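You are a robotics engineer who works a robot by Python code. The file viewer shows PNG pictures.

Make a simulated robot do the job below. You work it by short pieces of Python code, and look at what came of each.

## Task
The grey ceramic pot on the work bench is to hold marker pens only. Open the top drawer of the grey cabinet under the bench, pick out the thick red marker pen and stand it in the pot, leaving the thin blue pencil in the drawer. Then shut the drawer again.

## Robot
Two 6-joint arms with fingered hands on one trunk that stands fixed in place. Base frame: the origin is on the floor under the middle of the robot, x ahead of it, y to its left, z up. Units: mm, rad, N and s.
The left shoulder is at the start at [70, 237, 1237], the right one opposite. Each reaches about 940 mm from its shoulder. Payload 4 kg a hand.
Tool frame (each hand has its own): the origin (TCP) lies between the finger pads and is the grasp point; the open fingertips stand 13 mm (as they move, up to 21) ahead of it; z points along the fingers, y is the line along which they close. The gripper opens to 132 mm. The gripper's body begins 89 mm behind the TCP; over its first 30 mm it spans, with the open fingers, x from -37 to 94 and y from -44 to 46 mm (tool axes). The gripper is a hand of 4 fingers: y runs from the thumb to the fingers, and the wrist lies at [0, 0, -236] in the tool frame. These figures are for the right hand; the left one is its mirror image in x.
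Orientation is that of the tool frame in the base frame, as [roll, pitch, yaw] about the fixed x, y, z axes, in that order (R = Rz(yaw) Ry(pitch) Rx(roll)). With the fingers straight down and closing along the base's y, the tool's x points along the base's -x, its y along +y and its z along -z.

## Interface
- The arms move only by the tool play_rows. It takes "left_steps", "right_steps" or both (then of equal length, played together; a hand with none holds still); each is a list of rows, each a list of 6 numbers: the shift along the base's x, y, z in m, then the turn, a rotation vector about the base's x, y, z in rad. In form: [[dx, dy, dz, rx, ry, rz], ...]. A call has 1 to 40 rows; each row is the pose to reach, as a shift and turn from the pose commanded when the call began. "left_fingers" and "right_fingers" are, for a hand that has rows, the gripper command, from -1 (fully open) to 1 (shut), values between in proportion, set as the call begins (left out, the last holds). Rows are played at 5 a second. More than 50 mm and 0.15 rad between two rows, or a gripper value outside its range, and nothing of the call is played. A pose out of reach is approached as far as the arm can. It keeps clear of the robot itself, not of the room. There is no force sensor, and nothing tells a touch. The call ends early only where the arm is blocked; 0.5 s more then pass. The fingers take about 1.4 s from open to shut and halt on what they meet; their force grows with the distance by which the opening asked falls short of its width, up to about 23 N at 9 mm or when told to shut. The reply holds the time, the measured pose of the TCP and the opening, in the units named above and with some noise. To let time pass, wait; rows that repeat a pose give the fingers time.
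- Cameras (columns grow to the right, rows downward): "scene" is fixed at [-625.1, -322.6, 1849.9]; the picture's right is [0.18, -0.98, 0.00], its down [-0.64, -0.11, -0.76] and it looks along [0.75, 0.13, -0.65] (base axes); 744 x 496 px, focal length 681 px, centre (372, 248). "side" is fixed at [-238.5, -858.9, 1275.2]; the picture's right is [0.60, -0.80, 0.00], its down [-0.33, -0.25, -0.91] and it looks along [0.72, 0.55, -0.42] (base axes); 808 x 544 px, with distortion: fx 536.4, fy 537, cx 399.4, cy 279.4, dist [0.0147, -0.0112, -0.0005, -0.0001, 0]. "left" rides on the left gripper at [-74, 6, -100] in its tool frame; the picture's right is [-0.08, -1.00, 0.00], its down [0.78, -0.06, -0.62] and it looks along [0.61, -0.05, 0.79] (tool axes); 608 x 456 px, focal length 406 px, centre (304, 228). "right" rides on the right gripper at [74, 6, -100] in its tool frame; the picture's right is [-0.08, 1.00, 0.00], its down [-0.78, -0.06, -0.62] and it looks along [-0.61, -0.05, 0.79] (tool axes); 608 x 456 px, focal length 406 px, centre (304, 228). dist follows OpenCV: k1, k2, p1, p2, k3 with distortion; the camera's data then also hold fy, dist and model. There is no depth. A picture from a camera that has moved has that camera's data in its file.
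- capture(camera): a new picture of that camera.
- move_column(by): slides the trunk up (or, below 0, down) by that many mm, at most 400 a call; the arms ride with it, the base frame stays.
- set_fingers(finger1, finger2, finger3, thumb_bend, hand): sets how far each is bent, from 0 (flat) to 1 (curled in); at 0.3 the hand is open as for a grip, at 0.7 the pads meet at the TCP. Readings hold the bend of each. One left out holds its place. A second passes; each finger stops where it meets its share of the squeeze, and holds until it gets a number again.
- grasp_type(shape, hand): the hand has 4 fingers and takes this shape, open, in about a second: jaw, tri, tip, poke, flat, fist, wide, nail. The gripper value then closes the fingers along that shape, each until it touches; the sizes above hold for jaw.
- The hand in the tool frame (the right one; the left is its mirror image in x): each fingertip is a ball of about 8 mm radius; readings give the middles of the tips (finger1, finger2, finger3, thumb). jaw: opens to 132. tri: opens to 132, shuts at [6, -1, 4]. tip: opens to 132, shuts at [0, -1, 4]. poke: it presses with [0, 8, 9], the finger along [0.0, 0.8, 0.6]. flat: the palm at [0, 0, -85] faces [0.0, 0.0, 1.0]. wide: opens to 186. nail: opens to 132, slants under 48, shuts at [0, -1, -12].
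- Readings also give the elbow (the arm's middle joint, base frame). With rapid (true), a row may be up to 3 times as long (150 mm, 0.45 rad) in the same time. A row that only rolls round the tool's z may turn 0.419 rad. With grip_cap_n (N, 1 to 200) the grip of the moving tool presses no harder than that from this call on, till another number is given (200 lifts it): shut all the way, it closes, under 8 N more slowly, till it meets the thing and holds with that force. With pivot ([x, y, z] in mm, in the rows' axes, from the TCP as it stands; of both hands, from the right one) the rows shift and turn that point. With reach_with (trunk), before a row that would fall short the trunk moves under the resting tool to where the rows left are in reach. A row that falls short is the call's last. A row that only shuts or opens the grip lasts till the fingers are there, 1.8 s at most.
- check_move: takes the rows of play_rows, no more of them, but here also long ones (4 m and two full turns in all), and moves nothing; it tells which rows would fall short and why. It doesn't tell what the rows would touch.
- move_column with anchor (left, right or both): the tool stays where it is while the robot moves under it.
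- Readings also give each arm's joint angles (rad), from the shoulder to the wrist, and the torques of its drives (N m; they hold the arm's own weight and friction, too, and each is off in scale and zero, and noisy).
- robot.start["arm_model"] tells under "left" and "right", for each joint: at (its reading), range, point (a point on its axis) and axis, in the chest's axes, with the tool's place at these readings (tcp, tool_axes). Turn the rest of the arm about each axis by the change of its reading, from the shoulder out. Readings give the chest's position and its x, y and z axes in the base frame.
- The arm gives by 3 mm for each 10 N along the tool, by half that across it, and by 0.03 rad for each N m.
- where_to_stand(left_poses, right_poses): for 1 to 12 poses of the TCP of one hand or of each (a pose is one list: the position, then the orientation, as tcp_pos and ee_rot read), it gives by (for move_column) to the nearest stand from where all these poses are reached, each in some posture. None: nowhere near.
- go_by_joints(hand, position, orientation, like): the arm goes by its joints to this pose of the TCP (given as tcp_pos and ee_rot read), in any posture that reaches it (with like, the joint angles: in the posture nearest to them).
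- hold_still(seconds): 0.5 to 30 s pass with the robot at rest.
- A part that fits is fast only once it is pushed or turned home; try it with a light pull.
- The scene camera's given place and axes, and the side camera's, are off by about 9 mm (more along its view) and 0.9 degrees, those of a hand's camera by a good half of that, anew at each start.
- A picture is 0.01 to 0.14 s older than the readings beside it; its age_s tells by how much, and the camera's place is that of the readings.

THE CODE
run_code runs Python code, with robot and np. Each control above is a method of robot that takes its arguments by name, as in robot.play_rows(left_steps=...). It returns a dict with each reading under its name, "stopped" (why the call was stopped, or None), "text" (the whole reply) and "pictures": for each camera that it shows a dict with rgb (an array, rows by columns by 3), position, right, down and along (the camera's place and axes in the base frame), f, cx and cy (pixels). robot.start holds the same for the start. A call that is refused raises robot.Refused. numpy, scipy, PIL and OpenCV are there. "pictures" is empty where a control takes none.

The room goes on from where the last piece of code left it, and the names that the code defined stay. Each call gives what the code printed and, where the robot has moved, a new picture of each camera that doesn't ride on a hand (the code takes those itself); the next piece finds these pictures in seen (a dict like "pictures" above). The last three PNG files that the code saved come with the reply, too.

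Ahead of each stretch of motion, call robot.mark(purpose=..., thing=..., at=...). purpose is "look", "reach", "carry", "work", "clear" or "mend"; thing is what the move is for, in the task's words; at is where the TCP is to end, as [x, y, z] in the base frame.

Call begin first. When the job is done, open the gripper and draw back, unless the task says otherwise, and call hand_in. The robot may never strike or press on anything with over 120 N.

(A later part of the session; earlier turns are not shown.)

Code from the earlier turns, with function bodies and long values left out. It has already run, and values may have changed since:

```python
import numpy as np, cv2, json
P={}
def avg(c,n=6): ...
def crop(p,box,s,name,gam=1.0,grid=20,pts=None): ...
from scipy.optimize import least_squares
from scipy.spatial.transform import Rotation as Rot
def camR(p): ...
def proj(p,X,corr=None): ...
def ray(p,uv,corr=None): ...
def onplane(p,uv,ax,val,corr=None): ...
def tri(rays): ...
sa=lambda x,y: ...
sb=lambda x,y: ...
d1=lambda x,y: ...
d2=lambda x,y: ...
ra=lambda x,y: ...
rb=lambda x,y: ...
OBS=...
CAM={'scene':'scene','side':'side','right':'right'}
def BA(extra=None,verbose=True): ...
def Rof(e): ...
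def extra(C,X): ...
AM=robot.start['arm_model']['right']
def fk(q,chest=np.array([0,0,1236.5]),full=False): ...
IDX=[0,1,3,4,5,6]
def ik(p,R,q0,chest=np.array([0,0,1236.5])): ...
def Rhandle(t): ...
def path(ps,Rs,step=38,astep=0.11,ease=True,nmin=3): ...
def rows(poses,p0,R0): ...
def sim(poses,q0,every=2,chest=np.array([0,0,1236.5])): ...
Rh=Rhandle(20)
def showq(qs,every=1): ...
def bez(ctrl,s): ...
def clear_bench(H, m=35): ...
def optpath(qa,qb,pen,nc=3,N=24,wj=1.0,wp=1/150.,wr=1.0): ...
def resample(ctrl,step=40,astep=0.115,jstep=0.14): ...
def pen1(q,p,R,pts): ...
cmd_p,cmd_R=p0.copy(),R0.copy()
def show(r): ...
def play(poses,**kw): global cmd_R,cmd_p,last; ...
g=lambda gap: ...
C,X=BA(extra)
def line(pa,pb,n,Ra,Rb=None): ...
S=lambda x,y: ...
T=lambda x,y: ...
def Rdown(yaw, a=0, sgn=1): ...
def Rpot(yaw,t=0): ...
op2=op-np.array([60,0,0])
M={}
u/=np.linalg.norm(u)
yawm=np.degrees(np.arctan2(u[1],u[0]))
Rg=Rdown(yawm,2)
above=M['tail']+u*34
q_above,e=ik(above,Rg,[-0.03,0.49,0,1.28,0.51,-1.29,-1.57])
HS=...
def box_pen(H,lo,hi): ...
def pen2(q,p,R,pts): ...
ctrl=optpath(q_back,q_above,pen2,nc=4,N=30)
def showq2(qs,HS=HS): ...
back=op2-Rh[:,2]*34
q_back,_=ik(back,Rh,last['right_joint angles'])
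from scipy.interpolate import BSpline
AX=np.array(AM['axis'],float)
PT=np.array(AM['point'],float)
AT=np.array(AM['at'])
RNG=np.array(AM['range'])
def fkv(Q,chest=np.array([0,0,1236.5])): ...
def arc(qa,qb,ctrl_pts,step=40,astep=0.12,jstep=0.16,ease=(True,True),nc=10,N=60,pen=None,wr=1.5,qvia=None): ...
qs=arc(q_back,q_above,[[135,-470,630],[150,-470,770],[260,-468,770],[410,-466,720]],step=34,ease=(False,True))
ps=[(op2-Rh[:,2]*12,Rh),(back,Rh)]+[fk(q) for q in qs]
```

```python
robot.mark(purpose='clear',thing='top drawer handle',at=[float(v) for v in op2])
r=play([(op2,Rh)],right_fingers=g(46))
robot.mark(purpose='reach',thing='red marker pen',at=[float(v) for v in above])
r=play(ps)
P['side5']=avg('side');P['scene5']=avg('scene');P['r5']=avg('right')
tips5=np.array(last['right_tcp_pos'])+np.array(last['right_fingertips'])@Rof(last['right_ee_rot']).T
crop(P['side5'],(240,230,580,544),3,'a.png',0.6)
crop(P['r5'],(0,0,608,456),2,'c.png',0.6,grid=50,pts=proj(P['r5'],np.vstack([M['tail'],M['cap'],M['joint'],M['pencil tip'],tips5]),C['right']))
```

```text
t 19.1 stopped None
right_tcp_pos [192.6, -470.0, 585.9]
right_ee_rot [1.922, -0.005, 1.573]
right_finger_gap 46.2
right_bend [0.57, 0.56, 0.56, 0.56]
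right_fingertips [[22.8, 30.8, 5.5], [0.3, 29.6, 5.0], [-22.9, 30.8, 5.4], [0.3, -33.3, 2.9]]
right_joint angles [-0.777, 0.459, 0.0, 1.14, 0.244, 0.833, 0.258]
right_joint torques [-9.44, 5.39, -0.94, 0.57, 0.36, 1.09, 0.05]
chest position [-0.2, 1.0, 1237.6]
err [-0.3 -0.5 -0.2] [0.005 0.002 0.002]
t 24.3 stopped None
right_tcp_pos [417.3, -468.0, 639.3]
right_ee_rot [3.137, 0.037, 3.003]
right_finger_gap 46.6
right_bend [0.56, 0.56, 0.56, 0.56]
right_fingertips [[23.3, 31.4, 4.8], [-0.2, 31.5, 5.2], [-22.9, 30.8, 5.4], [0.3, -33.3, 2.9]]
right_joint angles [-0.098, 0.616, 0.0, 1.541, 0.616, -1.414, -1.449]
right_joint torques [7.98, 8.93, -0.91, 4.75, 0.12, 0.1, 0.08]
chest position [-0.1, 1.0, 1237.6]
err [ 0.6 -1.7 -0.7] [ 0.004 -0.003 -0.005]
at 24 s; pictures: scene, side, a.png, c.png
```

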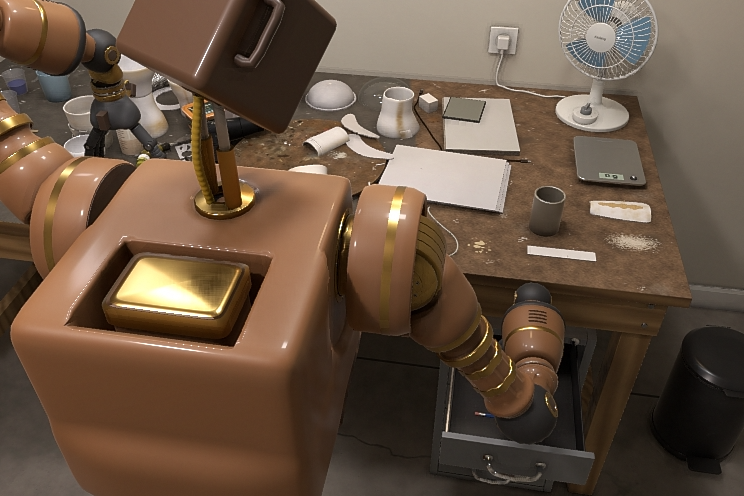

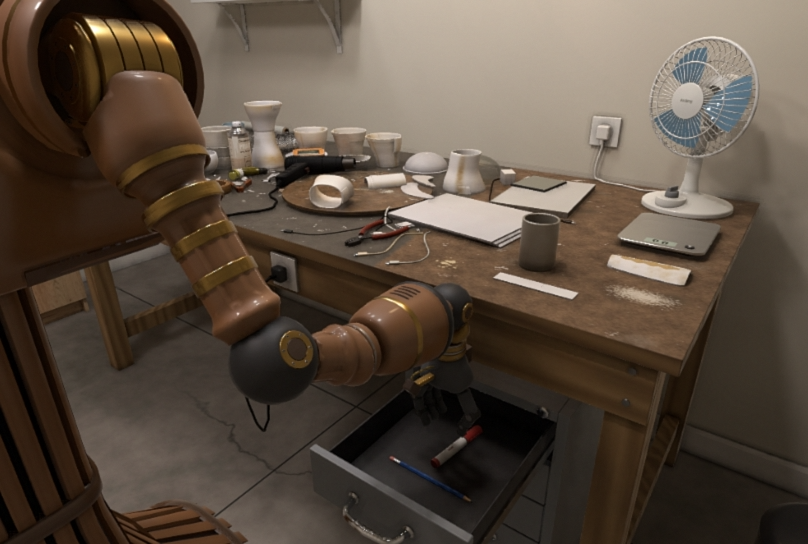

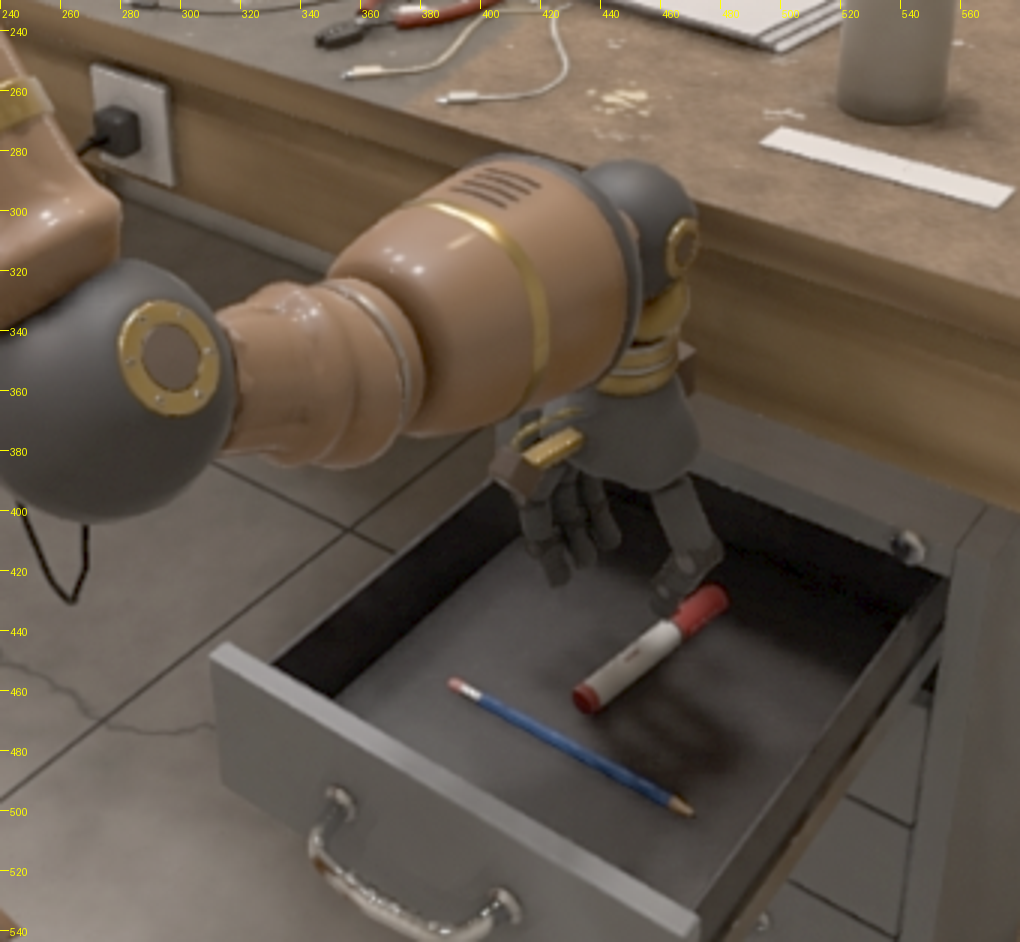

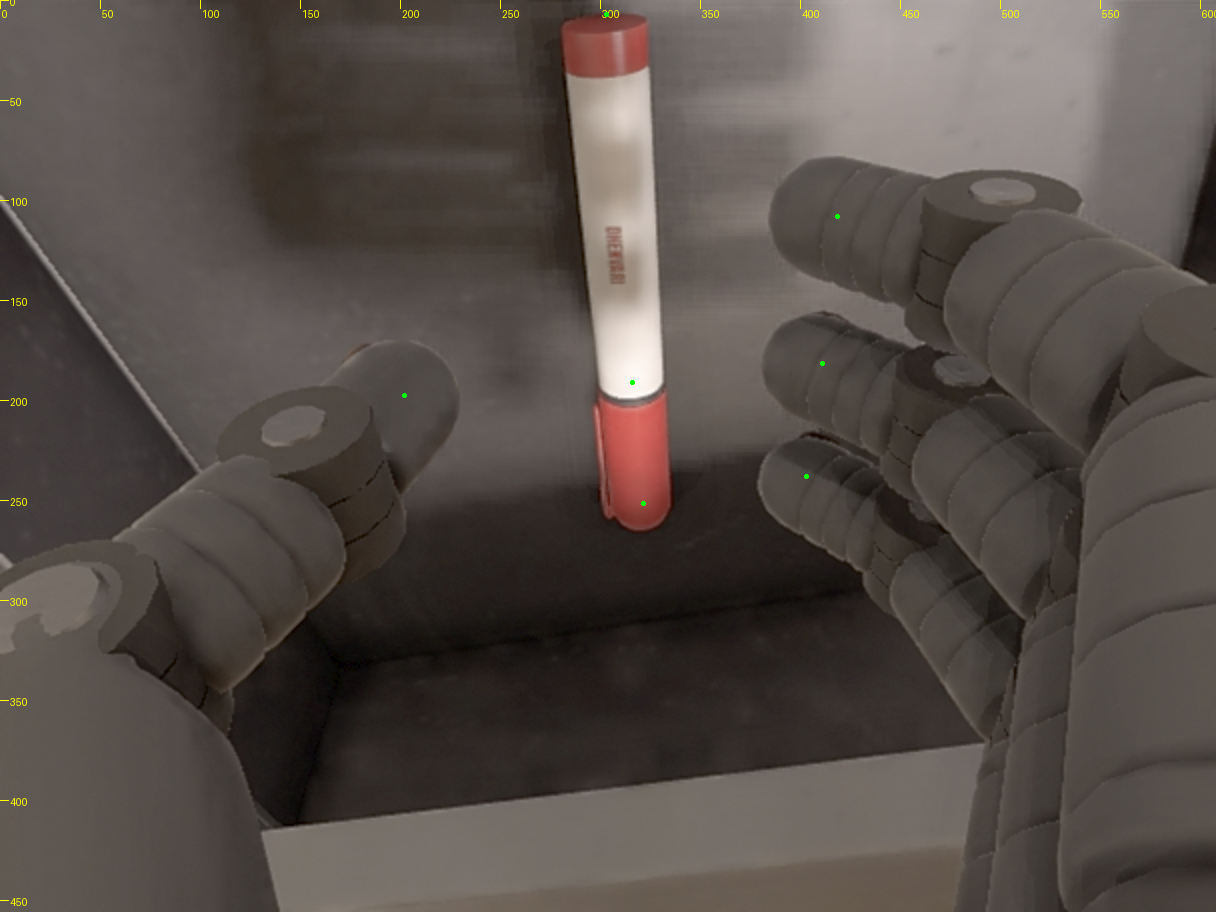

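```python
CAM['r5']='right'
ss=lambda x,y:('side',(240+x/4,330+y/4)); tt=lambda x,y:('scene',(400+x/5,300+y/5))
OBS['tail']=[ss(778,535),tt(547,530),('r5',(302.5,14.5))]
OBS['joint']=[ss(899,436),tt(577,386),('r5',(316,192))]
import io,contextlib
C,X=BA(extra,False)
for n in ['tail','joint','pot','tcorner','hR','dTR','dBR']: print(n,np.round(X[n],1),[np.round(proj(P[c],X[n],C[CAM[c]])[0]-uv,1).tolist() for c,uv in OBS[n]])
print(C)
for v,(a,b) in [(40,(283,324.5)),(180,(298.5,331.5)),(230,(302,335))]:
    A=onplane(P['r5'],(a,v),2,X['tail'][2],C['right']);B=onplane(P['r5'],(b,v),2,X['tail'][2],C['right']);print(np.round((A+B)/2,1),np.linalg.norm(A-B))
print(onplane(P['r5'],(321,250),2,X['tail'][2],C['right']))
print(proj(P['r5'],tips5,C['right']))
crop(P['side5'],(395,385,505,475),9,'a.png',0.5,pts=proj(P['side'],np.vstack([tips5,X['tail'],X['joint']]),C['side']))
crop(P['r5'],(250,0,370,280),4,'b.png',0.8,pts=proj(P['r5'],np.vstack([X['tail'],X['joint']]),C['right']))
```

```text
tail [ 385.7 -462.5  556.9] [[0.7, 0.1], [0.1, -0.3], [0.1, -0.1]]
joint [ 470.5 -474.   560.5] [[-0.2, 0.2], [-0.1, -0.1], [-0.0, 0.1]]
pot [ 678.6 -495.9  955.1] [[-0.1, 0.4], [-0.3, -0.1], [-0.3, 0.3]]
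tcorner [ 488.2 -798.1  861.9] [[0.5, -0.1], [-0.4, -0.2], [-0.1, 0.0]]
hR [ 525.6 -525.3  590.3] [[0.1, 0.1], [0.0, -0.3], [0.3, 0.1], [-0.1, 0.1]]
dTR [ 527.6 -626.2  638.7] [[-0.4, 0.3], [-0.2, 0.1], [-0.6, 0.4], [0.1, -0.1]]
dBR [ 527.6 -626.2  536.7] [[0.1, 0.2], [-0.4, 0.3], [-0.3, 0.1], [0.1, -0.1]]
{'scene': array([ -4.11688606,  -0.67321005, -10.36913849,   0.00930808,  -0.0000028 ,   0.00141854]), 'side': array([  2.40351917,  -0.97930231, -15.91170254,  -0.0086735 ,  -0.00463115,   0.00687564]), 'right': array([-0.14286795,  7.21894267,  2.9616338 , -0.0004584 ,  0.00014735,  0.00030004])}
[ 395.4 -464.1  556.9] 17.505830724533503
[ 465.2 -473.3  556.9] 17.609888937082957
[ 500.  -478.2  556.9] 19.45077241388069
[ 516.23222592 -479.80490341  556.89950467]
[[417.35811071 109.14981796]
 [410.23681368 182.20028019]
 [402.55292179 238.56718076]
 [201.43346858 198.4964292 ]]
at 24 s; pictures: a.png, b.png
```

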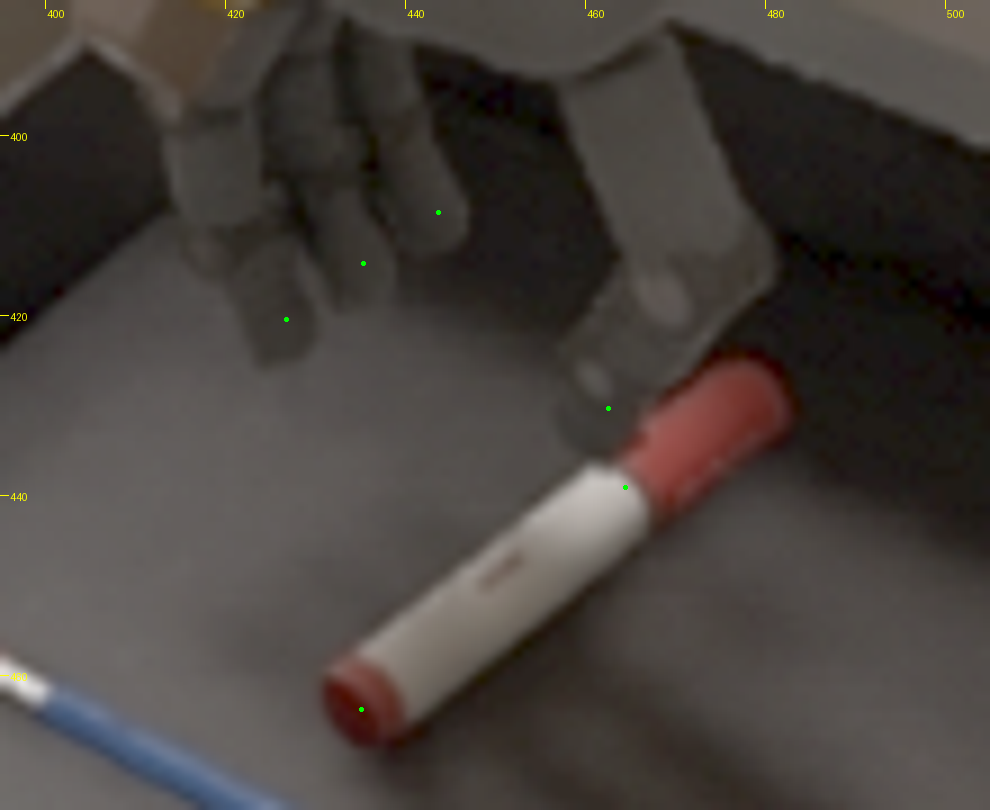

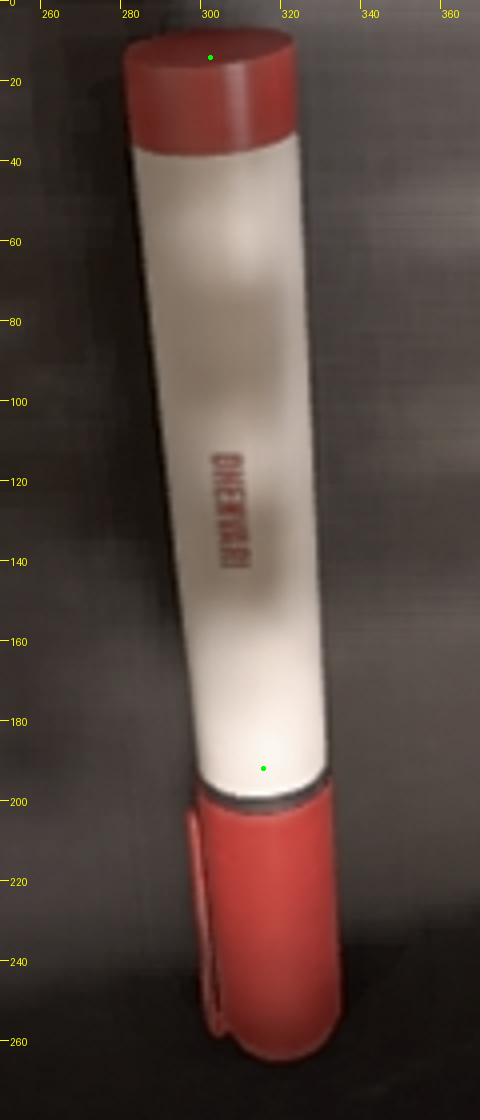

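```python
u=np.array([500-395.4,-478.2+464.1,0]);u/=np.linalg.norm(u);yawm=np.degrees(np.arctan2(u[1],u[0]))
Rg=Rdown(yawm,0)
gm=X['tail']+u*31+np.array([-0.3,1.5,0]);gm[2]=562.0
print(gm,yawm)
robot.mark(purpose='reach',thing='red marker pen',at=[float(v) for v in gm])
r=play(line(cmd_p,gm,7,cmd_R,Rg))
P['r6']=avg('right',3);P['side6']=avg('side')
crop(P['r6'],(0,0,608,456),2,'a.png',0.6,grid=50)
crop(P['side6'],(395,405,505,495),9,'b.png',0.5)
```

```text
[ 416.12558138 -465.10625511  562.        ] -7.677150381984319
t 26.1 stopped None
right_tcp_pos [419.6, -464.9, 563.2]
right_ee_rot [-3.139, -0.002, 3.004]
right_finger_gap 46.5
right_bend [0.57, 0.57, 0.57, 0.56]
right_fingertips [[23.1, 30.3, 4.6], [0.4, 29.5, 4.5], [-22.9, 30.1, 4.4], [0.3, -33.3, 2.9]]
right_joint angles [0.005, 0.478, 0.0, 1.251, 0.496, -1.295, -1.583]
right_joint torques [7.87, 6.3, -1.02, 3.78, 0.33, 0.22, 0.05]
chest position [-0.5, 1.5, 1237.7]
err [3.5 0.2 1.2] [-0.002  0.002 -0.004]
at 26 s; pictures: scene, side, a.png, b.png
```

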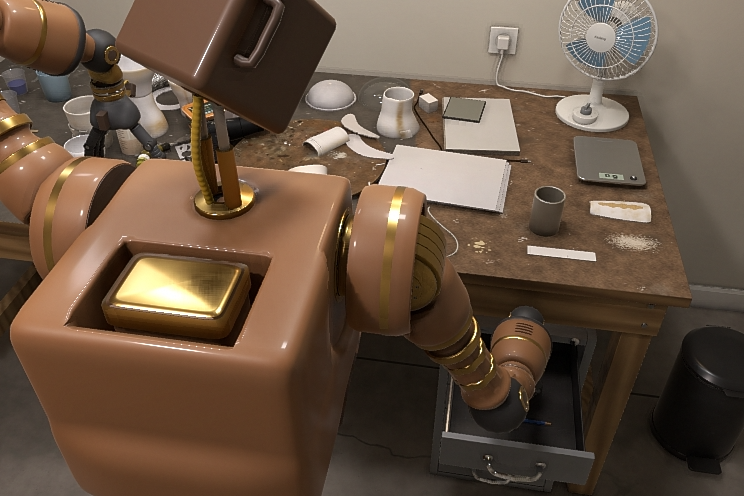

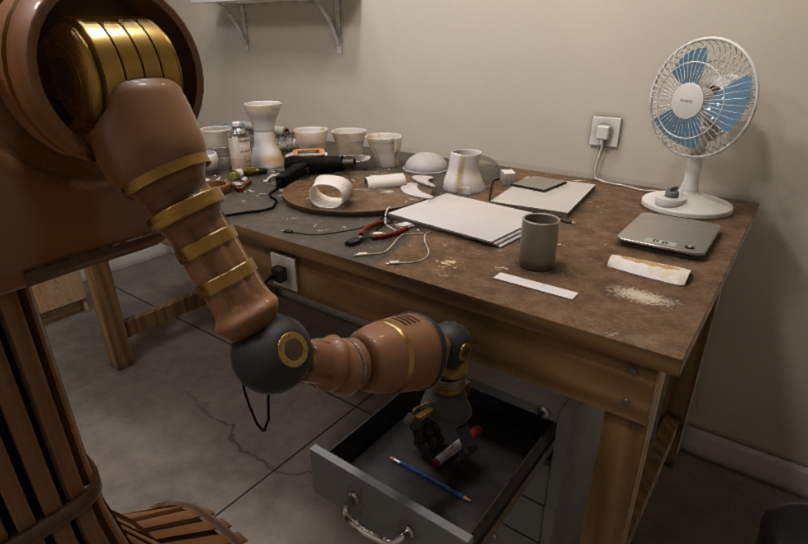

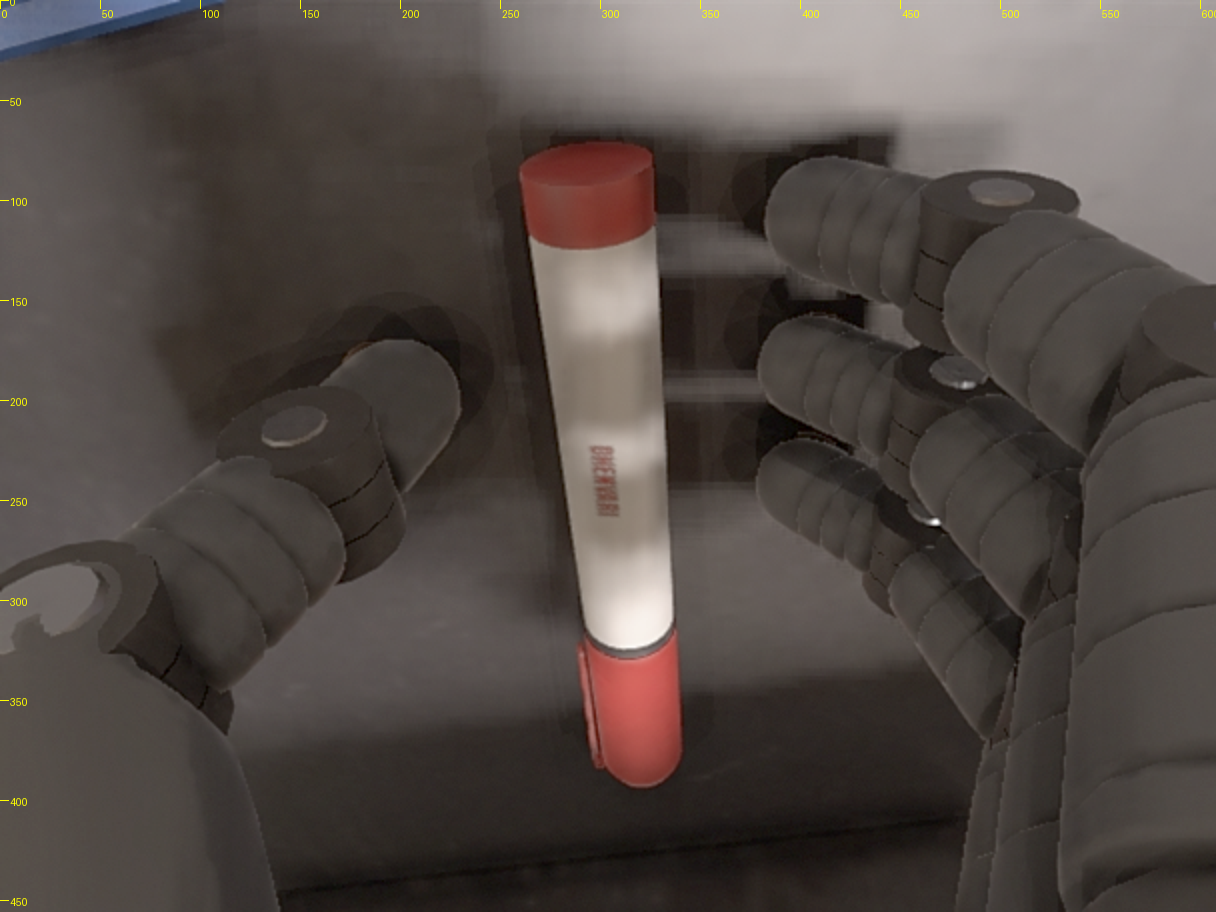

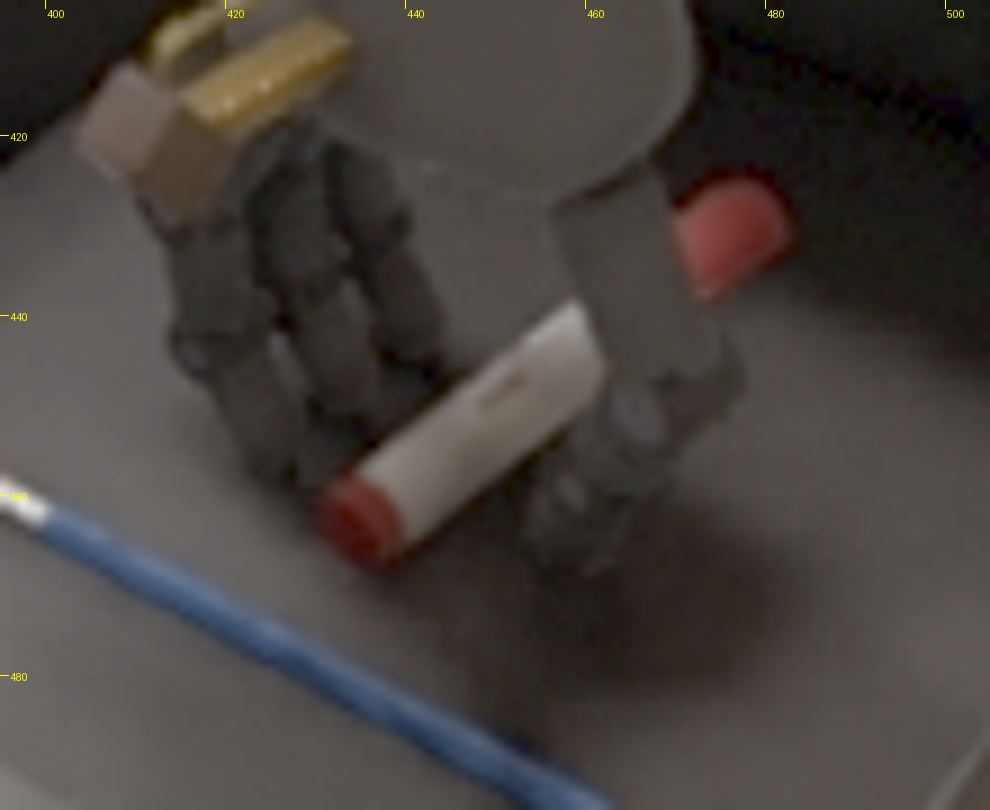

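```python
r=play([(gm+np.array([0,0,0.5]),Rg)],right_fingers=1,grip_cap_n=14)
P['r7']=avg('right',3);P['side7']=avg('side')
crop(P['r7'],(0,0,608,456),2,'a.png',0.6,grid=50)
crop(P['side7'],(395,405,505,495),9,'b.png',0.5)
```

```text
t 27.0 stopped None
right_tcp_pos [416.9, -465.0, 564.2]
right_ee_rot [-3.139, -0.002, 3.004]
right_finger_gap 30.6
right_bend [0.61, 0.62, 0.61, 0.61]
right_fingertips [[23.1, 22.5, 4.8], [0.1, 22.4, 5.5], [-22.2, 22.6, 5.1], [0.6, -24.1, 3.1]]
right_joint angles [0.002, 0.478, 0.0, 1.257, 0.496, -1.297, -1.581]
right_joint torques [7.99, 6.81, -1.06, 4.74, 0.31, 0.09, 0.1]
chest position [-0.2, 1.1, 1237.6]
err [0.8 0.1 1.7] [-0.002  0.002 -0.004]
at 28 s; pictures: scene, side, a.png, b.png
```

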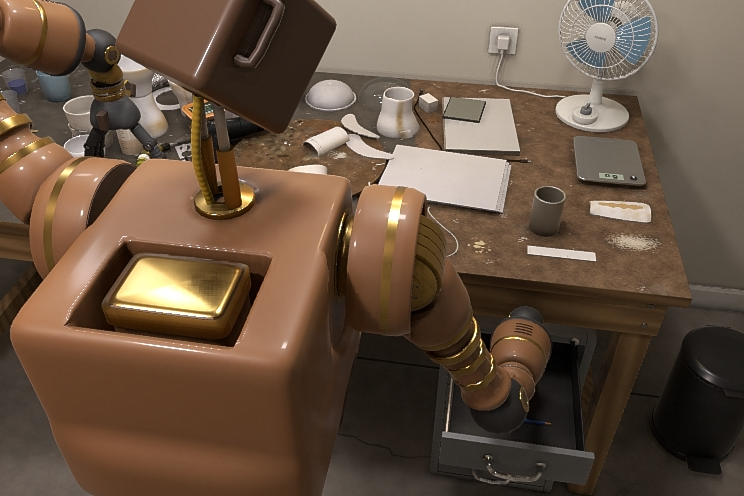

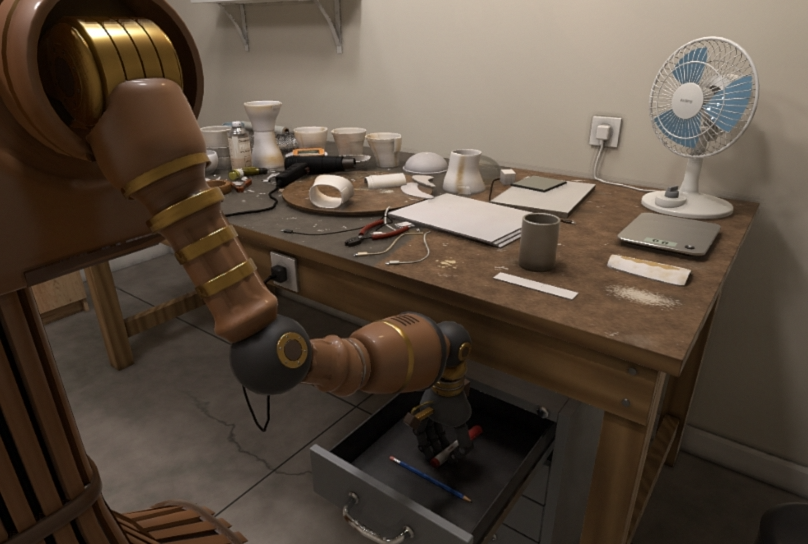

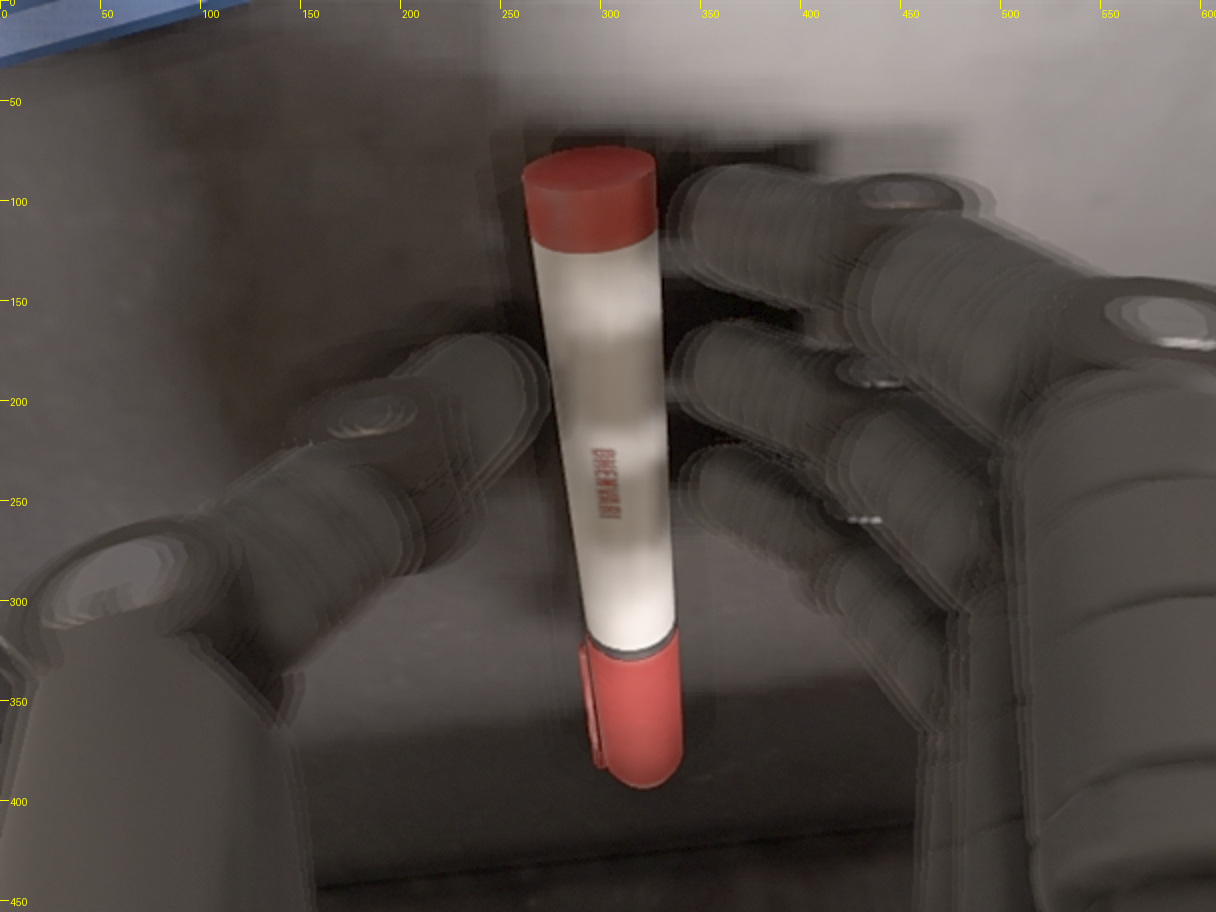

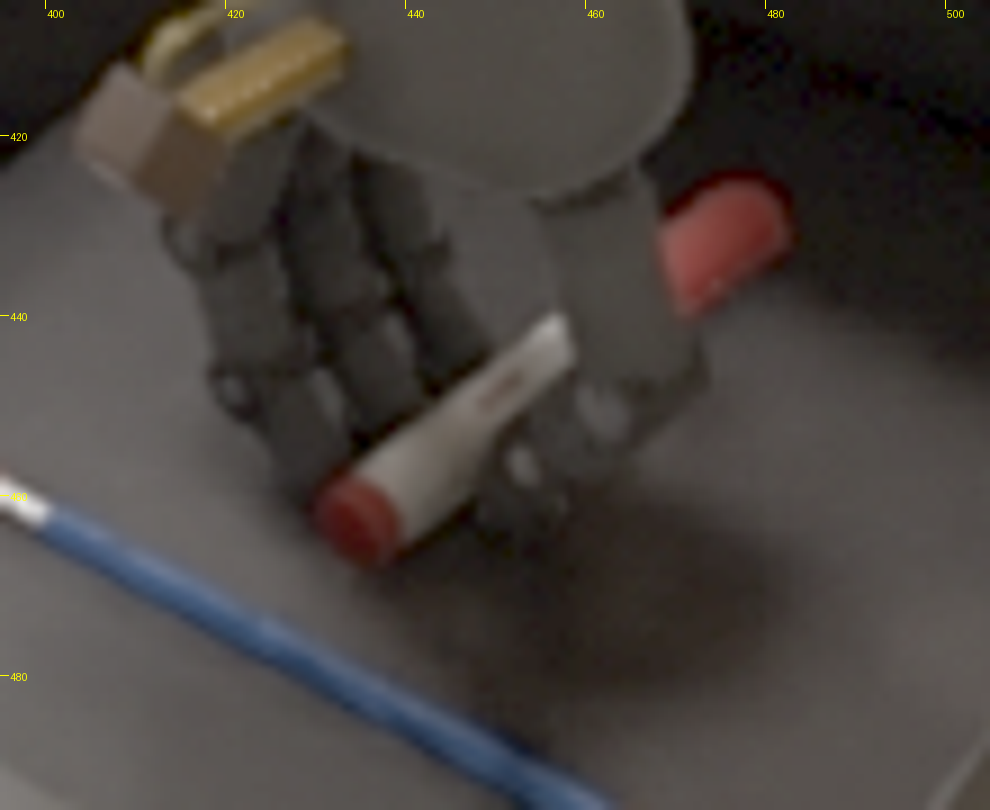

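```python
r=robot.capture(camera='right');print(r['text'])
P['r8']=avg('right',3)
crop(P['r8'],(0,0,608,456),2,'a.png',0.6,grid=50)
crop(avg('side'),(395,405,505,495),9,'b.png',0.5)
```

```text
taken
at 28 s; pictures: a.png, b.png
```

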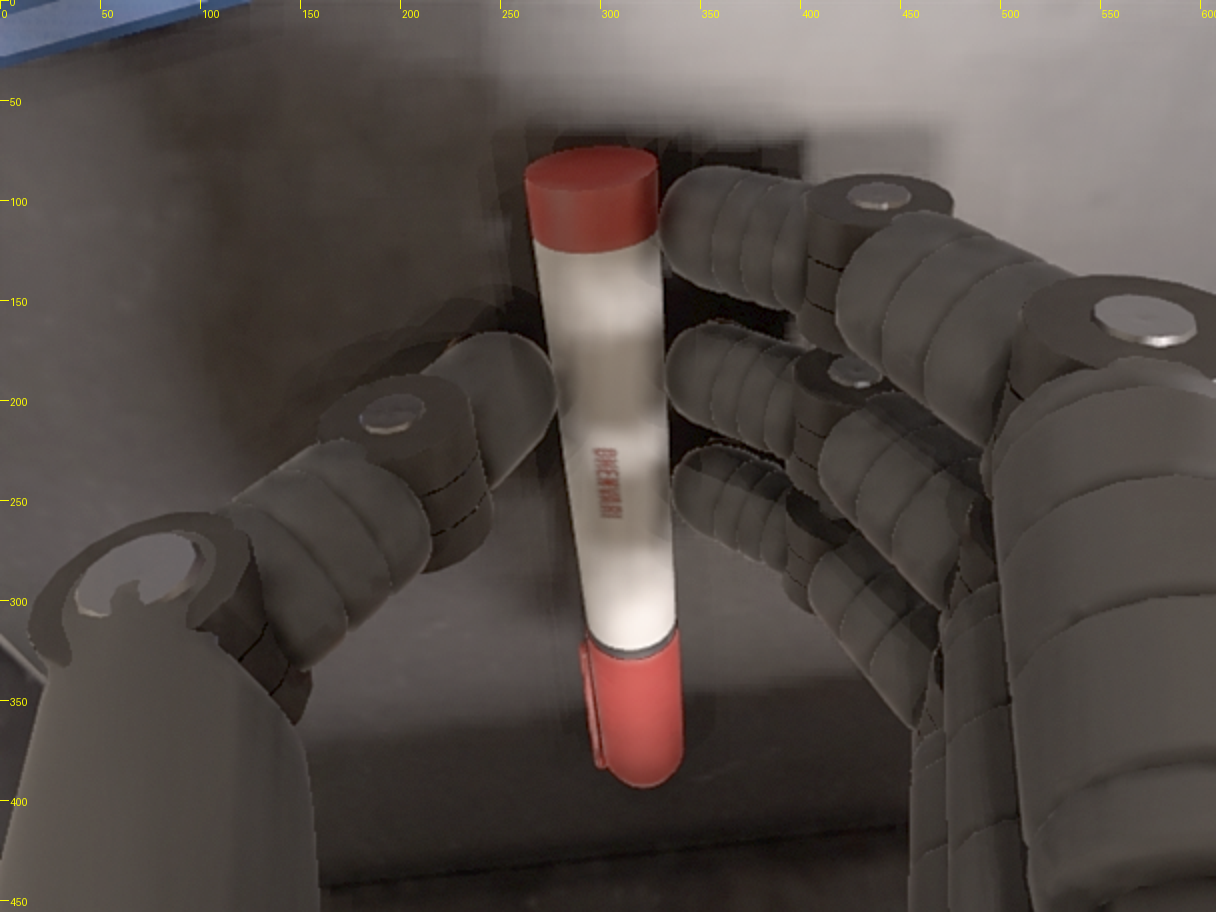

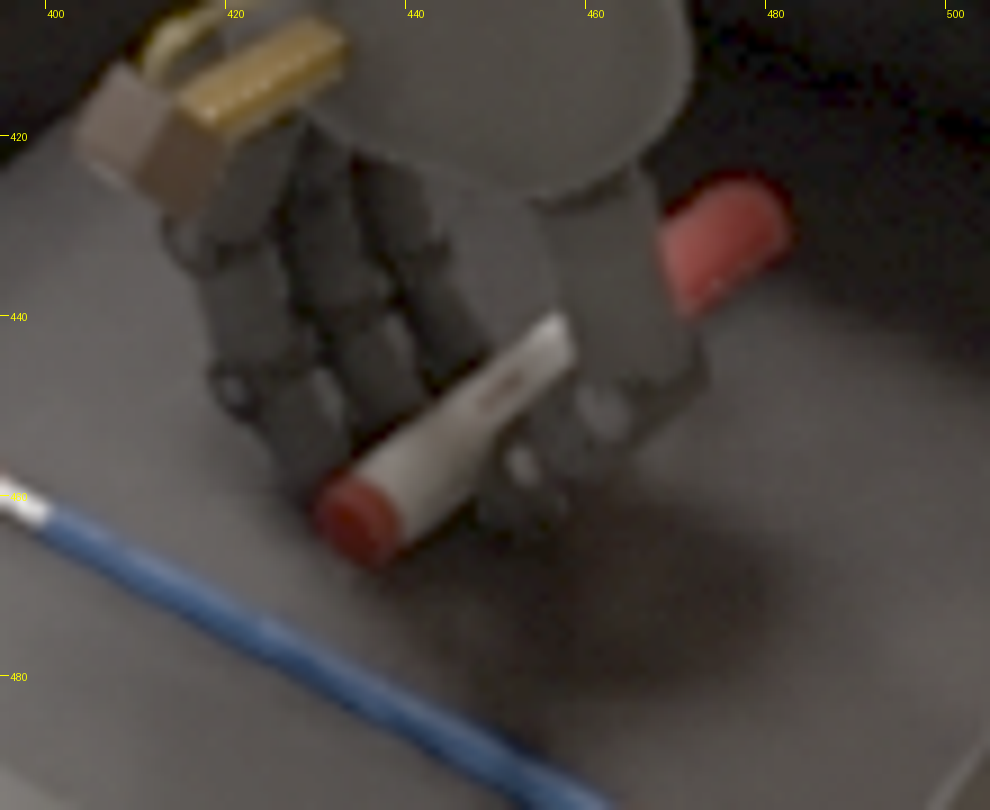

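```python
pot=X['pot'].copy()
for yaw in (-10,0,10,20):
    q=np.array([0,.8,0,1.7,1.0,-.4,1.4])
    for z in (1085,1030,972):
        R=Rpot(yaw,4);q,e=ik(np.array([pot[0]-5,pot[1],z]),R,q);print(yaw,z,np.round(q,2),round(e,3))
lift=gm+np.array([-14,0,50])
q_lift,_=ik(lift,Rg,last['right_joint angles'])
Rp=Rpot(10,4)
MK=np.array([[-100,0,5],[-50,0,5],[31,0,5]])
over=pot+np.array([0,0,28])-Rp@MK[0]+Rp[:,0]*0
q_over,e=ik(over,Rp,[0,.8,0,1.7,1.0,-.4,1.4]);print(over,q_over,e)
ALL=np.vstack([HS,MK,[[0,0,-236]]])
def pen3(s,Q,p,R,pts):
    H=(p[:,None,:]+np.einsum('nij,kj->nki',R,ALL)).reshape(-1,3)
    fore=np.concatenate([pts[5]*(1-a)+pts[3]*a for a in (0,.2,.35)])
    return np.r_[box_pen(H,[450,-1500,700],[1500,1500,905]),box_pen(H,[500,-1500,300],[1500,1500,800]),box_pen(fore,[410,-1500,660],[1500,1500,960])]*0.03
qs=arc(q_lift,q_over,[[370,-465,700],[300,-470,900],[420,-485,1110],[600,-495,1095]],step=38,astep=0.125,jstep=0.17,pen=pen3)
def showq3(qs):
    for i,q in enumerate(qs):
        p,R,pts=fk(q,full=True);H=p+HS@R.T;m=H[:,2]<900
        print(i,np.round(q,2),np.round(p),'z',np.round(R[:,2],2),'tip',np.round(p+R@MK[0]),'xmax low',round(H[m,0].max()) if m.any() else None,'wr',np.round(pts[5]))
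showq3(qs)
ps_carry=[fk(q) for q in qs]
ps_lift=line(cmd_p,lift,6,Rg)
print(len(qs));print(robot.check_move(right_steps=rows((ps_lift[-1:]+ps_carry)[:40],cmd_p,cmd_R))['text'])
```

```text
-10 1085 [ 0.06  0.94  0.    1.92  0.01 -0.57  2.51] 0.0
-10 1030 [ 0.02  0.84  0.    1.85 -0.11 -0.47  2.52] 0.0
-10 972 [-0.01  0.72  0.    1.75 -0.25 -0.35  2.55] 0.0
0 1085 [ 0.    1.09  0.    1.86  0.2  -0.32  2.47] 0.0
0 1030 [-0.02  0.96  0.    1.78  0.17 -0.24  2.36] 0.0
0 972 [-0.03  0.83  0.    1.68  0.23 -0.14  2.17] 0.0
10 1085 [-0.01  1.16  0.    1.75  1.23 -0.13  1.5 ] 0.0
10 1030 [-0.01  1.02  0.    1.68  1.65 -0.14  0.94] 0.0
10 972 [-0.01  0.88  0.    1.57  2.08 -0.18  0.37] 0.0
20 1085 [ 0.06  1.14  0.    1.62  2.27 -0.34  0.44] 0.0
20 1030 [ 0.05  1.02  0.    1.54  2.31 -0.39  0.27] 0.0
20 972 [ 0.06  0.89  0.    1.43  2.35 -0.46  0.1 ] 0.0
[ 680.52169017 -495.53152954 1083.17731593] [ 0.03575585  1.1053057   0.          1.72891052  1.29761401 -0.17910758  1.38930391] 3.3423899771332565e-15
0 [-0.13  0.6   0.    1.51  0.61 -1.38 -1.43] [ 394. -467.  617.] z [ 0.01  0.   -1.  ] tip [ 493. -484.  613.] xmax low 461 wr [ 392. -468.  853.]
1 [-0.19  0.66  0.    1.58  0.68 -1.37 -1.31] [ 383. -468.  630.] z [ 0.02  0.02 -1.  ] tip [ 479. -493.  627.] xmax low 446 wr [ 378. -473.  866.]
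2 [-0.24  0.73  0.    1.66  0.76 -1.36 -1.14] [ 375. -467.  651.] z [ 0.03  0.04 -1.  ] tip [ 469. -503.  647.] xmax low 436 wr [ 369. -477.  887.]
3 [-0.27  0.8   0.    1.72  0.84 -1.37 -0.98] [ 375. -465.  675.] z [ 0.03  0.06 -1.  ] tip [ 463. -512.  670.] xmax low 436 wr [ 368. -481.  911.]
4 [-0.28  0.88  0.    1.77  0.92 -1.39 -0.81] [ 375. -465.  701.] z [ 0.02  0.08 -1.  ] tip [ 457. -522.  693.] xmax low 442 wr [ 371. -483.  937.]
5 [-0.29  0.96  0.    1.83  0.99 -1.42 -0.65] [ 374. -467.  728.] z [-0.    0.07 -1.  ] tip [ 448. -532.  718.] xmax low 445 wr [ 374. -484.  964.]
6 [-0.31  1.05  0.    1.88  1.05 -1.44 -0.48] [ 369. -468.  755.] z [-0.03  0.06 -1.  ] tip [ 437. -541.  744.] xmax low 444 wr [ 376. -482.  991.]
7 [-0.32  1.14  0.    1.94  1.11 -1.46 -0.32] [ 366. -470.  784.] z [-0.05  0.03 -1.  ] tip [ 426. -549.  773.] xmax low 443 wr [ 379. -477. 1020.]
8 [-0.32  1.24  0.    1.99  1.17 -1.48 -0.15] [ 365. -471.  815.] z [-0.08 -0.   -1.  ] tip [ 417. -556.  806.] xmax low 444 wr [ 383. -470. 1051.]
9 [-0.3   1.34  0.    2.04  1.24 -1.49  0.01] [ 369. -471.  849.] z [-0.08 -0.04 -1.  ] tip [ 412. -562.  843.] xmax low 449 wr [ 389. -463. 1084.]
10 [-0.27  1.44  0.    2.07  1.32 -1.5   0.17] [ 377. -473.  883.] z [-0.08 -0.06 -0.99] tip [ 409. -567.  881.] xmax low 424 wr [ 397. -458. 1118.]
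11 [-0.22  1.52  0.    2.07  1.39 -1.5   0.3 ] [ 387. -474.  913.] z [-0.07 -0.07 -0.99] tip [ 407. -572.  913.] xmax low 432 wr [ 404. -458. 1148.]
12 [-0.18  1.57  0.    2.06  1.46 -1.49  0.41] [ 398. -477.  939.] z [-0.06 -0.06 -1.  ] tip [ 407. -576.  940.] xmax low None wr [ 412. -462. 1174.]
13 [-0.14  1.62  0.    2.04  1.52 -1.47  0.5 ] [ 411. -479.  962.] z [-0.03 -0.04 -1.  ] tip [ 408. -579.  962.] xmax low None wr [ 418. -469. 1198.]
14 [-0.1   1.65  0.    2.01  1.58 -1.44  0.58] [ 426. -480.  984.] z [ 0.01 -0.02 -1.  ] tip [ 412. -579.  980.] xmax low None wr [ 423. -476. 1220.]
15 [-0.07  1.67  0.    1.99  1.62 -1.41  0.66] [ 442. -482. 1003.] z [ 0.07  0.01 -1.  ] tip [ 419. -579.  996.] xmax low None wr [ 427. -484. 1239.]
16 [-0.03  1.69  0.    1.97  1.65 -1.36  0.74] [ 460. -483. 1021.] z [ 0.13  0.03 -0.99] tip [ 427. -577. 1009.] xmax low None wr [ 429. -490. 1255.]
17 [-0.01  1.71  0.    1.94  1.67 -1.31  0.81] [ 478. -485. 1037.] z [ 0.2   0.05 -0.98] tip [ 438. -575. 1019.] xmax low None wr [ 431. -497. 1268.]
18 [ 0.01  1.71  0.    1.92  1.68 -1.25  0.89] [ 496. -486. 1051.] z [ 0.27  0.07 -0.96] tip [ 450. -571. 1026.] xmax low None wr [ 432. -504. 1278.]
19 [ 0.02  1.71  0.    1.91  1.68 -1.18  0.96] [ 515. -488. 1062.] z [ 0.35  0.09 -0.93] tip [ 464. -568. 1030.] xmax low None wr [ 433. -510. 1283.]
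20 [ 0.03  1.7   0.    1.89  1.67 -1.1   1.02] [ 535. -489. 1071.] z [ 0.43  0.11 -0.9 ] tip [ 481. -563. 1031.] xmax low None wr [ 434. -516. 1283.]
21 [ 0.03  1.68  0.    1.87  1.66 -1.02  1.09] [ 555. -491. 1078.] z [ 0.51  0.13 -0.85] tip [ 499. -558. 1028.] xmax low None wr [ 435. -522. 1279.]
22 [ 0.03  1.64  0.    1.86  1.63 -0.93  1.14] [ 575. -491. 1081.] z [ 0.58  0.16 -0.8 ] tip [ 520. -552. 1023.] xmax low None wr [ 437. -528. 1270.]
23 [ 0.03  1.6   0.    1.84  1.6  -0.84  1.19] [ 594. -492. 1084.] z [ 0.66  0.18 -0.73] tip [ 542. -545. 1017.] xmax low None wr [ 438. -534. 1256.]
24 [ 0.03  1.54  0.    1.83  1.56 -0.75  1.23] [ 612. -492. 1085.] z [ 0.73  0.2  -0.65] tip [ 564. -539. 1010.] xmax low None wr [ 439. -539. 1239.]
25 [ 0.03  1.48  0.    1.81  1.52 -0.66  1.26] [ 628. -493. 1085.] z [ 0.79  0.21 -0.57] tip [ 586. -532. 1003.] xmax low None wr [ 441. -543. 1220.]
26 [ 0.03  1.42  0.    1.8   1.48 -0.56  1.29] [ 643. -493. 1085.] z [ 0.85  0.22 -0.48] tip [ 607. -525.  997.] xmax low None wr [ 442. -545. 1199.]
27 [ 0.03  1.35  0.    1.78  1.44 -0.47  1.32] [ 655. -494. 1085.] z [ 0.9   0.22 -0.38] tip [ 627. -517.  992.] xmax low None wr [ 443. -546. 1176.]
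28 [ 0.03  1.27  0.    1.77  1.39 -0.38  1.35] [ 665. -494. 1085.] z [ 0.93  0.22 -0.28] tip [ 645. -510.  988.] xmax low None wr [ 445. -545. 1152.]
29 [ 0.03  1.19  0.    1.75  1.35 -0.28  1.37] [ 674. -495. 1085.] z [ 0.96  0.2  -0.18] tip [ 662. -504.  985.] xmax low None wr [ 446. -543. 1128.]
30 [ 0.03  1.13  0.    1.74  1.31 -0.21  1.38] [ 679. -495. 1084.] z [ 0.98  0.18 -0.11] tip [ 674. -498.  984.] xmax low None wr [ 448. -539. 1109.]
31 [ 0.04  1.11  0.    1.73  1.3  -0.18  1.39] [ 681. -496. 1083.] z [ 0.98  0.17 -0.07] tip [ 679. -496.  983.] xmax low None wr [ 448. -536. 1100.]
32
every row is in reach
right fingertips at the last pose, as now bent (base frame): [[690.0, -511.0, 1106.0], [688.0, -510.0, 1083.0], [687.0, -511.0, 1060.0], [682.0, -479.0, 1083.0]]
at 28 s; pictures: scene, side
```

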